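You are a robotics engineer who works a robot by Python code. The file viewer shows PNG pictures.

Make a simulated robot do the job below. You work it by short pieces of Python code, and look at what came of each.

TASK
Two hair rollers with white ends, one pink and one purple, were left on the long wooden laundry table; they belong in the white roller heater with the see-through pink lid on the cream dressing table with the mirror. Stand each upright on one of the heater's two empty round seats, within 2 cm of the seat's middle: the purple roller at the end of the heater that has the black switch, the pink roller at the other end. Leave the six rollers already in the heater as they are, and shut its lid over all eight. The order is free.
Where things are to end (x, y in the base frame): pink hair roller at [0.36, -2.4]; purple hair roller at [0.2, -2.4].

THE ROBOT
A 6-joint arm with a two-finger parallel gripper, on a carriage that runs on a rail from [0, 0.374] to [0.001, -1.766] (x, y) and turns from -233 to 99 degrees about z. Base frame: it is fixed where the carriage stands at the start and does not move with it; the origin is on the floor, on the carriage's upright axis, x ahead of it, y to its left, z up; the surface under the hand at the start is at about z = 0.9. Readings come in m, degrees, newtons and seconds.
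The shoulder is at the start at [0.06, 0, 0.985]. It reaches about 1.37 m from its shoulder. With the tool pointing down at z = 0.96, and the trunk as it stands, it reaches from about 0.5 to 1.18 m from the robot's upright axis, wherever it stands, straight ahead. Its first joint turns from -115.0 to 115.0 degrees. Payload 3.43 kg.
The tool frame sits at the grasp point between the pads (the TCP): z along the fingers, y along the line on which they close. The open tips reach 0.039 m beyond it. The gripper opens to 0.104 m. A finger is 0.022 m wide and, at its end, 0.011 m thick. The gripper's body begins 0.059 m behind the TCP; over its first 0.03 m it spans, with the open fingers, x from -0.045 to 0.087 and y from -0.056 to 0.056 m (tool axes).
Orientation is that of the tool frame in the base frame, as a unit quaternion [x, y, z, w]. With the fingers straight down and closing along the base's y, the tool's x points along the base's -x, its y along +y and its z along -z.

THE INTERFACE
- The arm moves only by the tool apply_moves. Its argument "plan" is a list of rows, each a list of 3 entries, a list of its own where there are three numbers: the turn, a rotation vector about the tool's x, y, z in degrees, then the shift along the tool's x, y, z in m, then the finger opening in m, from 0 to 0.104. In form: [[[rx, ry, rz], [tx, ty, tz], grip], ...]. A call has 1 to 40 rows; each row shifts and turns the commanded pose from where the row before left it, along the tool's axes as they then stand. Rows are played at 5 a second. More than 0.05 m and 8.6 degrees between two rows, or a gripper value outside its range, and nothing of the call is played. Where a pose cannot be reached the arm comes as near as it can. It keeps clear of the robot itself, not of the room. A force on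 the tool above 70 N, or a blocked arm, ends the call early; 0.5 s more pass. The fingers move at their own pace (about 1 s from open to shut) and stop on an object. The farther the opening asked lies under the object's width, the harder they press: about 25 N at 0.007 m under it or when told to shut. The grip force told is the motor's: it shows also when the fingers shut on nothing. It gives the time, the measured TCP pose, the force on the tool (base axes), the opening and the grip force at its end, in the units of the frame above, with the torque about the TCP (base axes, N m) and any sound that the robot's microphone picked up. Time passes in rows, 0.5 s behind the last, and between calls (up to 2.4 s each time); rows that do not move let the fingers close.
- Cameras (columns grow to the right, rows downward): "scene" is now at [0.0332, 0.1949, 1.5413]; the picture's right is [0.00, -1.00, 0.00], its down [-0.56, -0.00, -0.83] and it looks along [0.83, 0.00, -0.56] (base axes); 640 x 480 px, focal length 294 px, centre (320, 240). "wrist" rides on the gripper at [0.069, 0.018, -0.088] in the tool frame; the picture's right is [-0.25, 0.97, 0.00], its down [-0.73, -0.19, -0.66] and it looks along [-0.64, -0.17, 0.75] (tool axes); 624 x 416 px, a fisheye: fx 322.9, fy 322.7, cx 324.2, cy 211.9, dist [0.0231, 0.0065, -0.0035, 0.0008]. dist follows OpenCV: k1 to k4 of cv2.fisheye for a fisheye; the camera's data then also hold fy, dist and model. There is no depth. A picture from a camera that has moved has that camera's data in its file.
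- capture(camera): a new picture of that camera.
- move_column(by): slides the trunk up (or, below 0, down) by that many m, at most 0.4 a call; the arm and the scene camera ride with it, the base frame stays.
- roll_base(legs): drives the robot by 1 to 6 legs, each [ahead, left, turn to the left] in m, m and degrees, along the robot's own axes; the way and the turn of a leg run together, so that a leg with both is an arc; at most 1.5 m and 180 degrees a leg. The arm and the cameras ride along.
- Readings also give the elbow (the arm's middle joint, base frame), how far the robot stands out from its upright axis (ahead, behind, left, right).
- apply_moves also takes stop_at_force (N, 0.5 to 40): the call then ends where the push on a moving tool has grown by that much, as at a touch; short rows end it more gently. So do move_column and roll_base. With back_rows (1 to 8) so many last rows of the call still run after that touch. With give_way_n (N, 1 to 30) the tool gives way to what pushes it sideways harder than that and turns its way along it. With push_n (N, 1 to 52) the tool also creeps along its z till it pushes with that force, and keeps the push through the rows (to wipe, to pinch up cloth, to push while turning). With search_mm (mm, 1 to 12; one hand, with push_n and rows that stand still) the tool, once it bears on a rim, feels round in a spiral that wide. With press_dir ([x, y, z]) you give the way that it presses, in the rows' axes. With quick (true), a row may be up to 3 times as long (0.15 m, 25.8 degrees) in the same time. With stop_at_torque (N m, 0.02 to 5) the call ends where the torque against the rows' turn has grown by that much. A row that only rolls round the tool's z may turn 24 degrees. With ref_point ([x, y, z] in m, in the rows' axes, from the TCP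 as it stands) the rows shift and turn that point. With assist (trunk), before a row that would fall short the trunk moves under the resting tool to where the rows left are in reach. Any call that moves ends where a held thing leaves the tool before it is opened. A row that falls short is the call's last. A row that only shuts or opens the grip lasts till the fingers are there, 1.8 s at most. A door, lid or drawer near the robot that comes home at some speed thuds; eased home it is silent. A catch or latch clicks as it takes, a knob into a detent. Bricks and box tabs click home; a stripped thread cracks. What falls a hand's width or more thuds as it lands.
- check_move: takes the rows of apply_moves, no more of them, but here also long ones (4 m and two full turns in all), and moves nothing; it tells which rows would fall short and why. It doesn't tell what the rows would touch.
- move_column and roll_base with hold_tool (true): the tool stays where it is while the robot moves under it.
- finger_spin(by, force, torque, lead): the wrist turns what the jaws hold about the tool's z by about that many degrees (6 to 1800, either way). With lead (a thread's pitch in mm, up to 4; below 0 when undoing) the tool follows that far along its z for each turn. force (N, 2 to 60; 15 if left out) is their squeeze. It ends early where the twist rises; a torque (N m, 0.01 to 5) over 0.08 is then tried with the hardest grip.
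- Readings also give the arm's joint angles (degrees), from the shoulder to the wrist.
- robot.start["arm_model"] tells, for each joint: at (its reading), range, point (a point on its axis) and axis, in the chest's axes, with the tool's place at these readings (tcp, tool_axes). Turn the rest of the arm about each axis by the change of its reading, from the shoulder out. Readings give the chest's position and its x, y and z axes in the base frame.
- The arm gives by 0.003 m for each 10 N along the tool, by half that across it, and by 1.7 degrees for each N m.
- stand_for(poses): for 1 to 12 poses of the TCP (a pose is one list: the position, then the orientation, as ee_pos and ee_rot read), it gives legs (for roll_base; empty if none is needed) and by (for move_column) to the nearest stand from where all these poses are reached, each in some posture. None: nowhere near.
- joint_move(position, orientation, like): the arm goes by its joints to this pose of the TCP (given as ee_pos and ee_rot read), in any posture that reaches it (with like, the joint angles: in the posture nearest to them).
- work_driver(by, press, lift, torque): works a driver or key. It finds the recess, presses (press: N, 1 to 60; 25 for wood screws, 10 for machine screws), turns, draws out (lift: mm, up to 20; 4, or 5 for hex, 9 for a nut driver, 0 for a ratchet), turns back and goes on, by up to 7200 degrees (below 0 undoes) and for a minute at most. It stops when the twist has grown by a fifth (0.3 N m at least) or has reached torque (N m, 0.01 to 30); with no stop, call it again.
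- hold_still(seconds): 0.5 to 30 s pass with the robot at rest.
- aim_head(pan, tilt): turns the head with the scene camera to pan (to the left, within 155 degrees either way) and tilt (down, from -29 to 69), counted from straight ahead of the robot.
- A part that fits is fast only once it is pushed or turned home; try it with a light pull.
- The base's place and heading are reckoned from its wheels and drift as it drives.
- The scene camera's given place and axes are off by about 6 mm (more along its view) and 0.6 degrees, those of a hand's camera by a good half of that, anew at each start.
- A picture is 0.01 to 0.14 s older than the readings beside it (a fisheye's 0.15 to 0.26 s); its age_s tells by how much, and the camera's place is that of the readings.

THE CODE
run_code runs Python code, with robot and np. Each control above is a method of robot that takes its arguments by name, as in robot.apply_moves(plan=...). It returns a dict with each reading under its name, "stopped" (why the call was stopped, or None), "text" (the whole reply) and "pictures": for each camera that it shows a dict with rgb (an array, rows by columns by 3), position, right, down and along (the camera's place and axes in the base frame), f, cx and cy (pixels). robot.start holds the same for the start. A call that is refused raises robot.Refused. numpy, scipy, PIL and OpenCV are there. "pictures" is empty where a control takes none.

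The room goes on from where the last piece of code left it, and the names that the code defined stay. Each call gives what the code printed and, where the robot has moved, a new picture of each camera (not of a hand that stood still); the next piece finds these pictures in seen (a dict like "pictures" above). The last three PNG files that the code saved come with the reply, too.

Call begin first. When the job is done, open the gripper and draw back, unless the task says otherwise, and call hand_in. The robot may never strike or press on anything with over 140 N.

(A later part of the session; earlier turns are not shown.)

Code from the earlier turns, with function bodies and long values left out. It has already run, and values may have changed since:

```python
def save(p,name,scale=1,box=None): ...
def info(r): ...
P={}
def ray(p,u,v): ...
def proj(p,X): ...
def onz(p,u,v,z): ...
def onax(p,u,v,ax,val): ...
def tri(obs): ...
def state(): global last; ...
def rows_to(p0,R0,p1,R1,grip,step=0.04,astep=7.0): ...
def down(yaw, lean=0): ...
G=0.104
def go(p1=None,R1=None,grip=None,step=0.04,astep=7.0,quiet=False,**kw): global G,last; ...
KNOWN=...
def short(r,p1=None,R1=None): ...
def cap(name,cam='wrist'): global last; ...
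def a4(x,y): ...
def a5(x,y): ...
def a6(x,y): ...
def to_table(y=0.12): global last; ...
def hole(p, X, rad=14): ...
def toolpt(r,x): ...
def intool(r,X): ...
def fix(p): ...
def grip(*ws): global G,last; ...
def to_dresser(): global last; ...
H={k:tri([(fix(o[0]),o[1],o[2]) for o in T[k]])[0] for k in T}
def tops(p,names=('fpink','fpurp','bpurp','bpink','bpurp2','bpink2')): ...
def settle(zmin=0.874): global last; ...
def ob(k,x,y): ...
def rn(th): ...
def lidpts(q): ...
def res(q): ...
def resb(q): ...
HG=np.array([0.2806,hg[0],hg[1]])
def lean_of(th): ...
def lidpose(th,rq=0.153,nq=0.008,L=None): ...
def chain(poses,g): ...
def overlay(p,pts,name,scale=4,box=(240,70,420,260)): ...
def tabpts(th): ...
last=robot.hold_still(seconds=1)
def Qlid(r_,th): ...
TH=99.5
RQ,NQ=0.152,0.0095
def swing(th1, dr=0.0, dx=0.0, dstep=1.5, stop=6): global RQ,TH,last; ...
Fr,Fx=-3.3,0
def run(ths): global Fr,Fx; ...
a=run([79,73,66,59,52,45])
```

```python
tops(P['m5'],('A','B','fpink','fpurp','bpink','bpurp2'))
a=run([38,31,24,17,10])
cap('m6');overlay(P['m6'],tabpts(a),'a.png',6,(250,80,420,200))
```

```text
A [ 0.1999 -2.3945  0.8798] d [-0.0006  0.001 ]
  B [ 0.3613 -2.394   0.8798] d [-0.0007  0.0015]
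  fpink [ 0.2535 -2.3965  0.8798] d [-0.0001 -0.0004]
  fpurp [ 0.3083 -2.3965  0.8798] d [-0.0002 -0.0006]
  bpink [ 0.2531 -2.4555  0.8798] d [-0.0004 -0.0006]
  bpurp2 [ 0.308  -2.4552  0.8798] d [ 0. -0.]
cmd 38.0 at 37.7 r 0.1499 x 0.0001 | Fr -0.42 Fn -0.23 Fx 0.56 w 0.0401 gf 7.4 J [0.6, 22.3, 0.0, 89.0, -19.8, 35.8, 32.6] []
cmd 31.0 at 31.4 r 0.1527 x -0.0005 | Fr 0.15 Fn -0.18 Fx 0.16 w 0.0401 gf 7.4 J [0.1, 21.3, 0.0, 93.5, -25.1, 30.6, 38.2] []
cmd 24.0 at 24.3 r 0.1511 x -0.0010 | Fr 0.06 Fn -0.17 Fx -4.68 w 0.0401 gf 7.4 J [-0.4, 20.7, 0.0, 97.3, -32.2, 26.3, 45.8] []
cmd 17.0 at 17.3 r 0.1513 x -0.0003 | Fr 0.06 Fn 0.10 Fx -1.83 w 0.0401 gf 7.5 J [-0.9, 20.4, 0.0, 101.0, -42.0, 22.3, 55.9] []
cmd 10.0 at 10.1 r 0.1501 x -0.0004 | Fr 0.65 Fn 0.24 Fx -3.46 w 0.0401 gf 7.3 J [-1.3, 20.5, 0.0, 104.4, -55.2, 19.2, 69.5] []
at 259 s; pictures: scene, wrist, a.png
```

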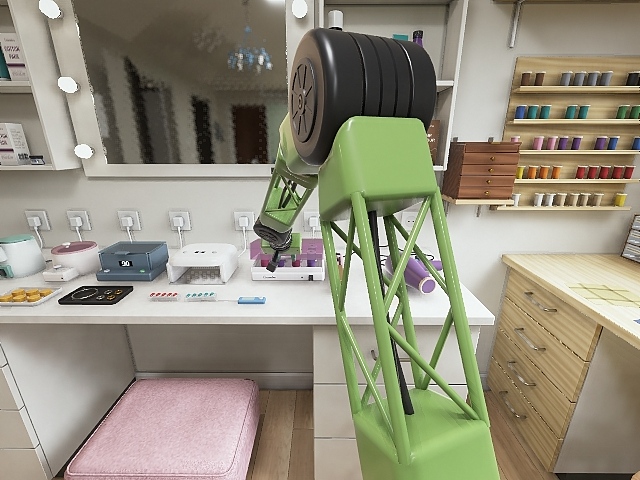

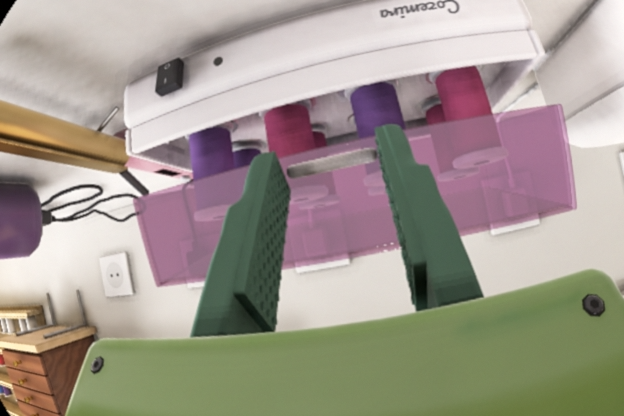

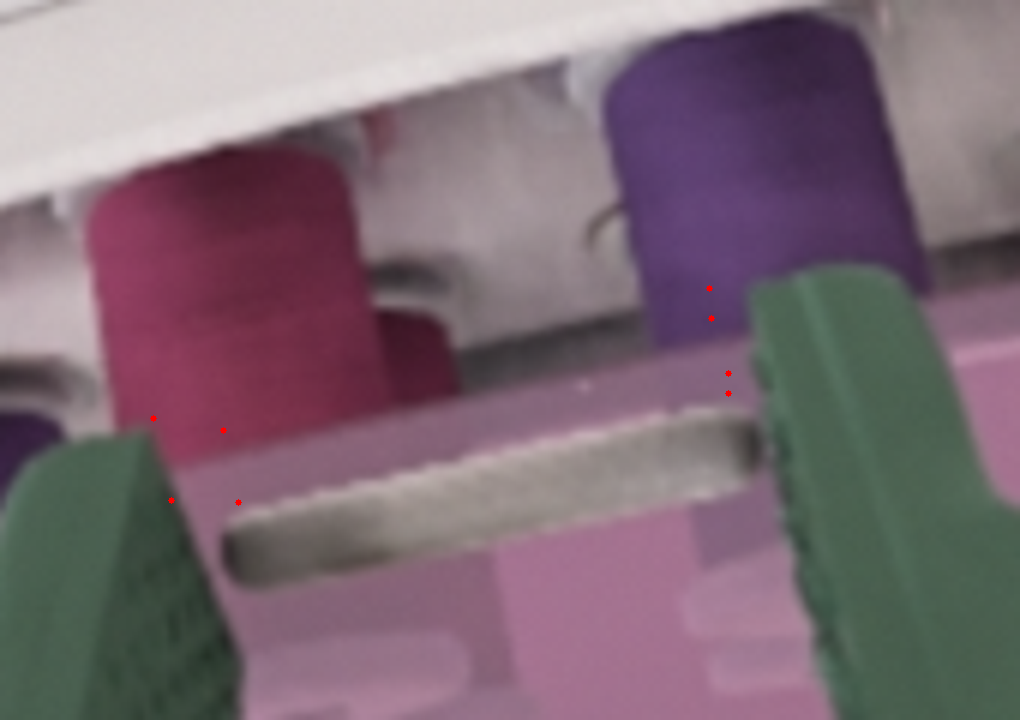

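```python
for th in (5,2,0,-1,-2,-3,-4):
    a,Fr,Fn,Fx,st=swing(th,dr=float(np.clip((Fr-0.5)*0.00025,-0.0012,0.0012)),dx=float(np.clip(Fx*0.00012,-0.0005,0.0005)),dstep=0.5,stop=6)
    if st or Fn>1.5 or abs(Fr)>7: break
cap('m7');overlay(P['m7'],tabpts(a),'a.png',3,(100,20,600,300))
```

```text
cmd 5.0 at 5.2 r 0.1513 x -0.0005 | Fr 1.13 Fn -0.40 Fx -0.16 w 0.0401 gf 7.0 J [-1.6, 20.8, 0.0, 106.8, -68.7, 17.7, 83.2] []
cmd 2.0 at 2.7 r 0.1494 x -0.0006 | Fr 0.35 Fn -0.73 Fx 0.35 w 0.0401 gf 7.5 J [-1.7, 21.0, 0.0, 108.0, -76.7, 17.2, 91.3] []
cmd 0.0 at 0.3 r 0.1495 x -0.0006 | Fr -2.47 Fn -0.73 Fx 0.24 w 0.0401 gf 7.3 J [-1.7, 21.2, 0.0, 108.8, -82.1, 17.0, 96.7] []
cmd -1.0 at -0.8 r 0.1504 x -0.0009 | Fr -0.36 Fn 0.85 Fx 0.26 w 0.0401 gf 7.4 J [-1.8, 21.3, 0.0, 109.3, -85.8, 17.0, 100.5] []
cmd -2.0 at -0.7 r 0.1504 x -0.0008 | Fr 2.15 Fn 5.31 Fx 0.04 w 0.0401 gf 7.3 J [-1.8, 21.3, 0.0, 109.3, -86.3, 17.0, 100.9] []
at 270 s; pictures: scene, wrist, a.png
```

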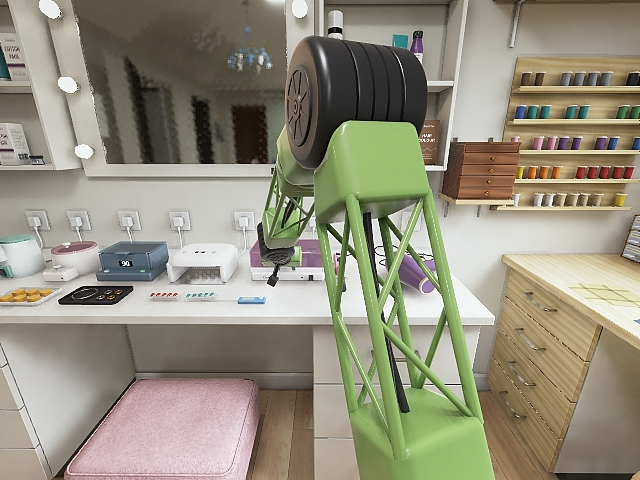

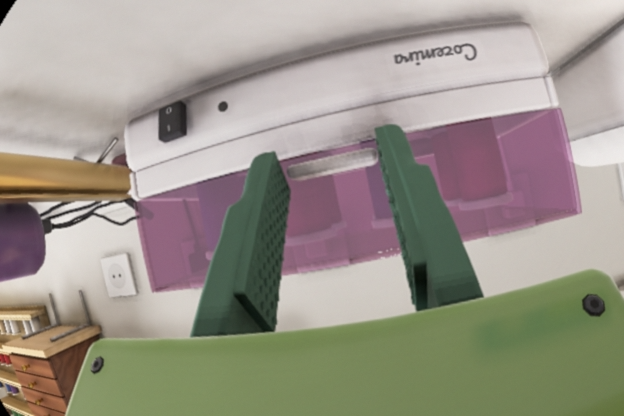

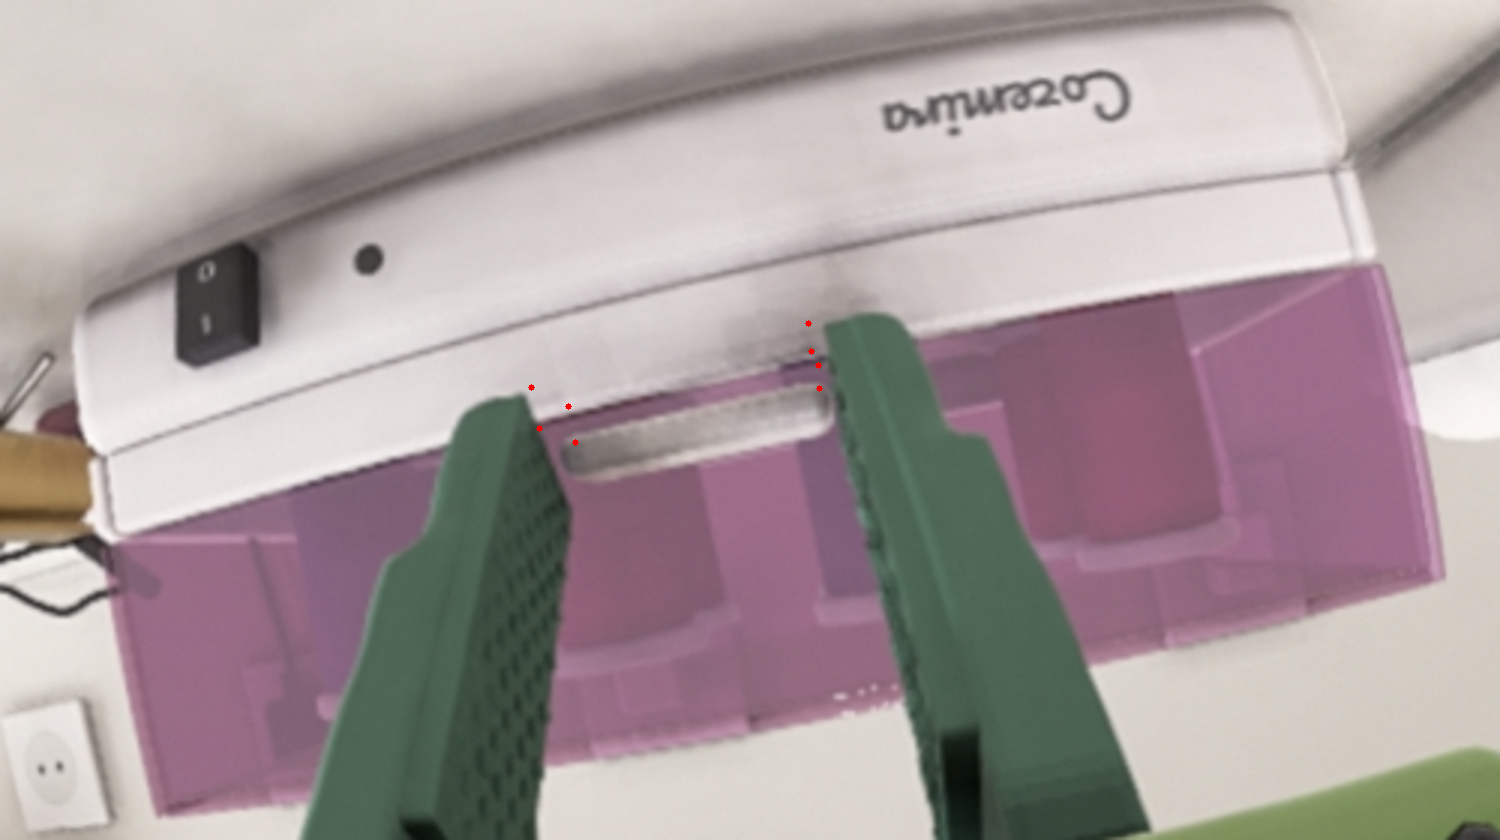

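```python
swing(-1.2,dstep=0.4)
grip(0.046,0.06)
last=robot.apply_moves(plan=[[[0,0,0],[0,0,-0.008],G]]*6);short(last)
go(np.array(last['ee_pos'])+[0,0.02,0.0],grip=0.104);cap('f0');save(P['f0'],'a.png',2)
go([0.28,-2.27,1.0],down(-90,10),step=0.02,astep=4)
go([0.27,-2.37,1.03],down(-90,0),step=0.02,astep=4);cap('f1');save(P['f1'],'b.png',3,(170,0,520,230))
```

```text
cmd -1.2 at -0.7 r 0.1504 x -0.0008 | Fr 3.24 Fn -0.27 Fx -0.34 w 0.0401 gf 7.7 J [-1.8, 21.3, 0.0, 109.2, -85.2, 17.0, 99.8] []
pos [0.2804, -2.3211, 0.8615] F [0.0, -0.9, 0.0] M [-0.03, 0.0, -0.01] w 0.0457 gf 0.1 J [-1.7, 21.4, 0.0, 109.1, -85.1, 17.0, 99.7] | mean force: [0.01, 1.13, -0.18]
pos [0.2804, -2.321, 0.8615] F [0.7, -0.4, -0.2] M [-0.01, -0.01, 0.0] w 0.0594 gf 0.0 J [-1.7, 21.4, 0.0, 109.1, -85.1, 17.0, 99.7] | mean force: [0.17, 0.19, -0.03]
pos [0.2803, -2.2821, 0.8925] F [-0.6, -0.4, 0.6] M [0.0, 0.02, -0.01] w 0.0594 gf 0.0 J [-3.0, 17.5, 0.0, 111.2, -79.1, 18.2, 94.3]
pos [0.2799, -2.2632, 0.8917] F [0.7, 0.6, -0.4] M [0.0, 0.03, 0.0] w 0.1036 gf 0.0 J [-3.7, 16.2, 0.0, 113.3, -81.5, 18.6, 97.2] err [-0.0004 -0.0011 -0.0008] 0.00deg
pos [0.2813, -2.2705, 0.9982] F [-0.5, 0.4, 0.8] M [-0.01, -0.01, -0.03] w 0.1036 gf 0.1 J [0.4, 20.7, 0.0, 81.8, -3.7, 68.0, 21.5] err [ 0.0013 -0.0005 -0.0018] 0.17deg
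pos [0.2683, -2.3697, 1.0291] F [-1.1, -0.5, -0.8] M [0.03, -0.05, 0.0] w 0.1036 gf 0.0 J [4.3, 33.0, 0.0, 55.9, 0.0, 91.3, 16.4] err [-0.0017  0.0003 -0.0009] 0.30deg
at 281 s; pictures: scene, wrist, a.png, b.png
```

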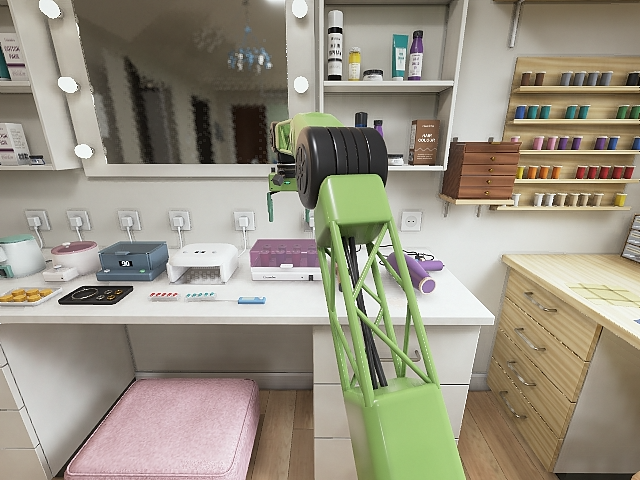

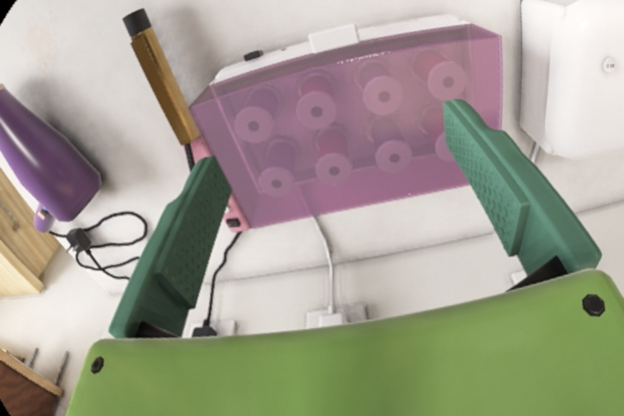

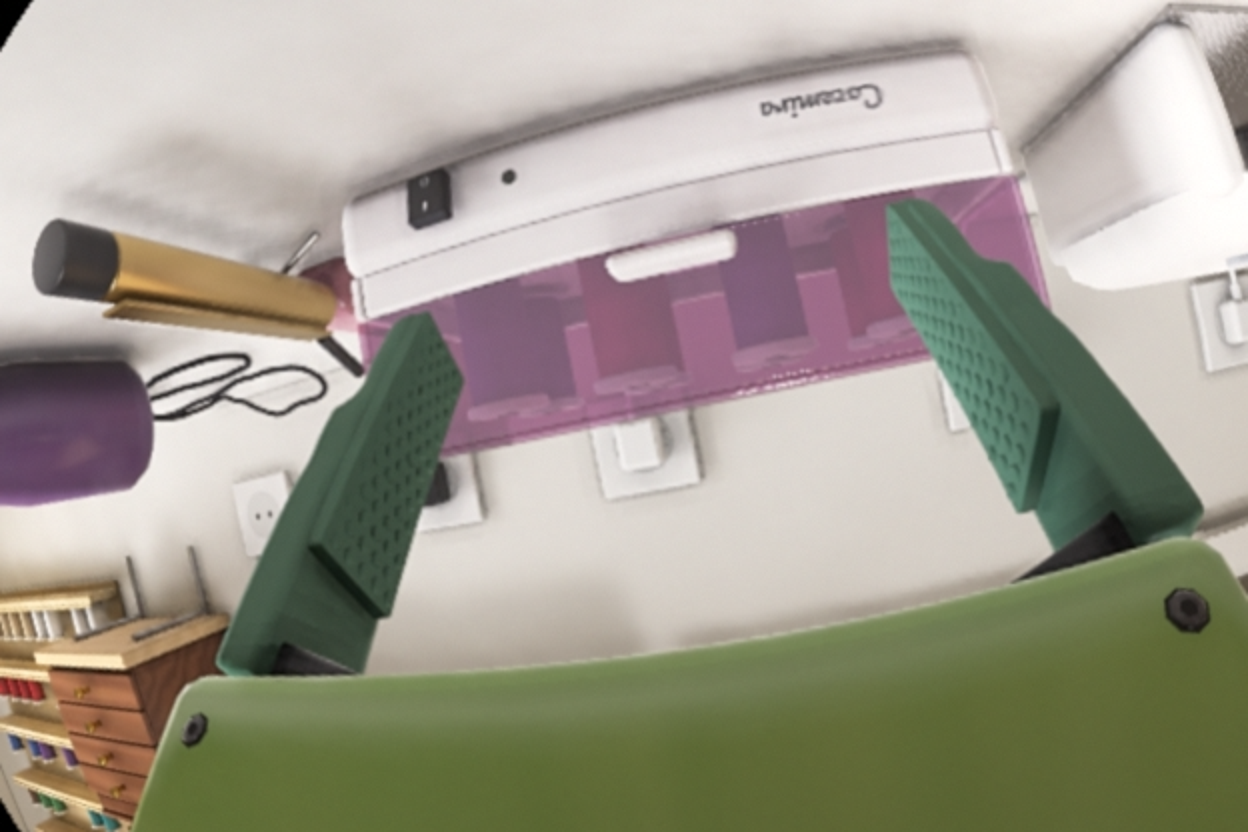

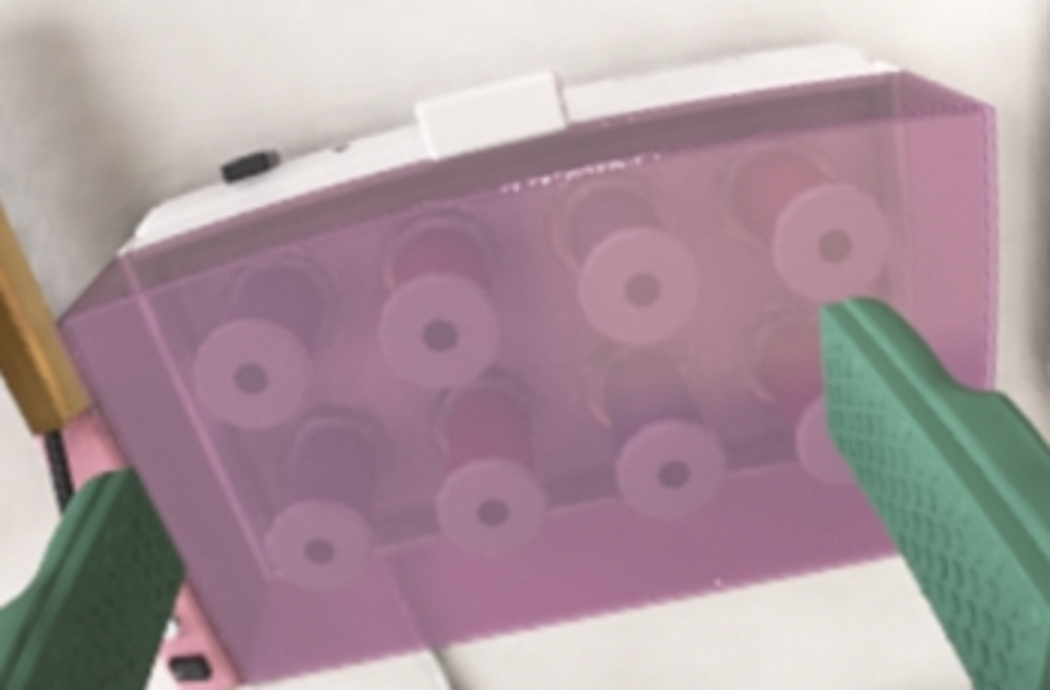

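```python
for k,(x,y) in {'A':(251,378),'B':(834,245),'fpink':(440,335),'fpurp':(642,290),'bpurp':(319,550),'bpink':(492,512),'bpurp2':(673,473)}.items():
    X=onz(fix(P['f1']),170+x/3-.5,y/3-.5,0.8798);print(k,X,(X-H[k])[:2])
go([0.15,-2.2,1.08],down(-90),step=0.03)
last=robot.aim_head(pan=-20,tilt=25)
cap('f2','scene');save(P['f2'],'a.png',6,(200,170,380,290))
```

```text
A [ 0.1994 -2.3944  0.8798] [-0.0011  0.0011]
B [ 0.3595 -2.3932  0.8798] [-0.0025  0.0023]
fpink [ 0.2526 -2.3963  0.8798] [-0.0011 -0.0002]
fpurp [ 0.3068 -2.3961  0.8798] [-0.0017 -0.0003]
bpurp [ 0.1981 -2.4546  0.8798] [-0.0006  0.0001]
bpink [ 0.2525 -2.4546  0.8798] [-0.001   0.0003]
bpurp2 [ 0.3069 -2.454   0.8798] [-0.0011  0.0012]
pos [0.1511, -2.1977, 1.0825] F [0.5, -1.3, 0.1] M [0.0, 0.0, -0.03] w 0.1036 gf 0.1 J [9.8, 14.4, 0.0, 80.9, 0.1, 84.7, 11.4] err [0.0011 0.0023 0.0025] 0.42deg
at 285 s; pictures: scene, wrist, a.png
```

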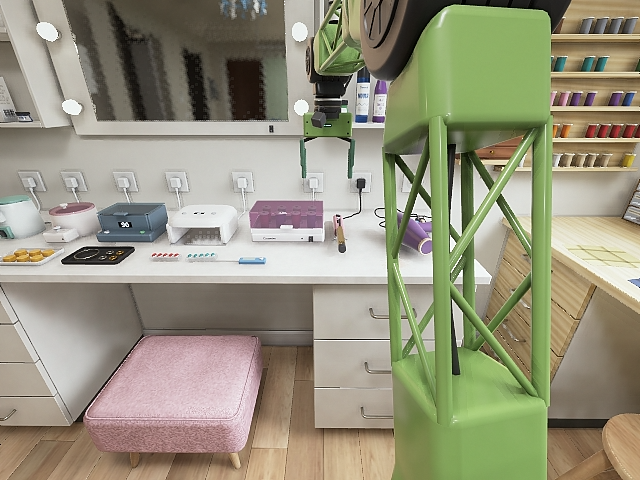

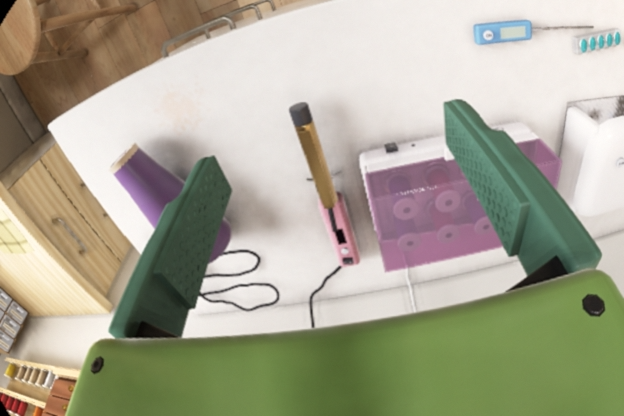

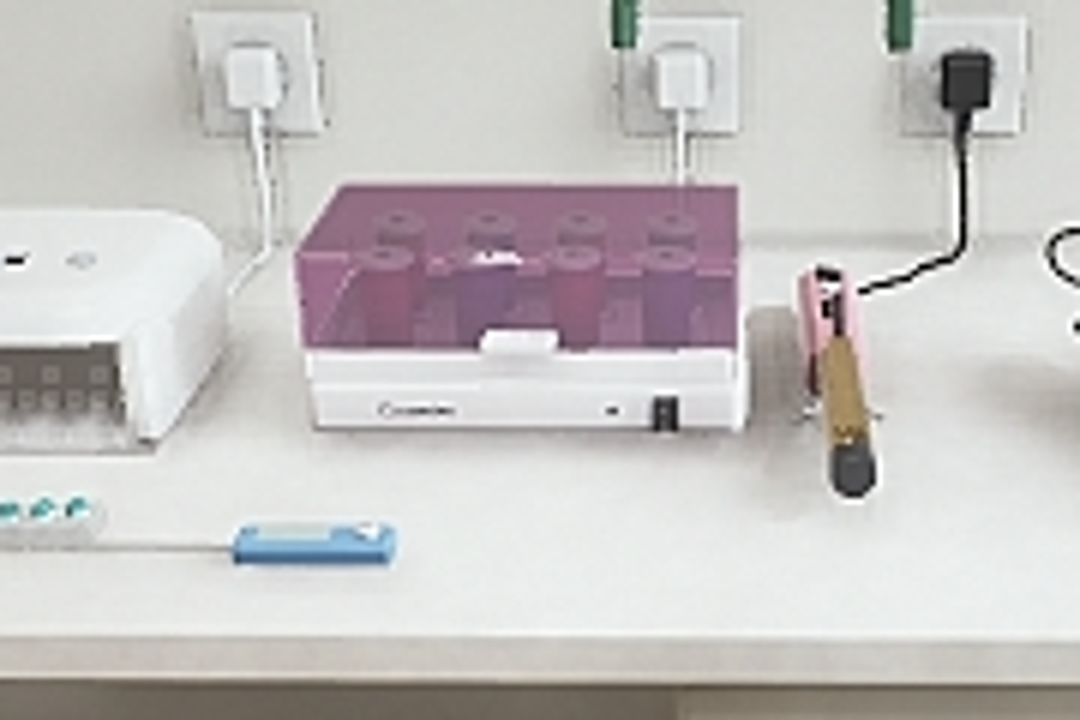

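Request:
hand_in()

```text
Handed in.
```

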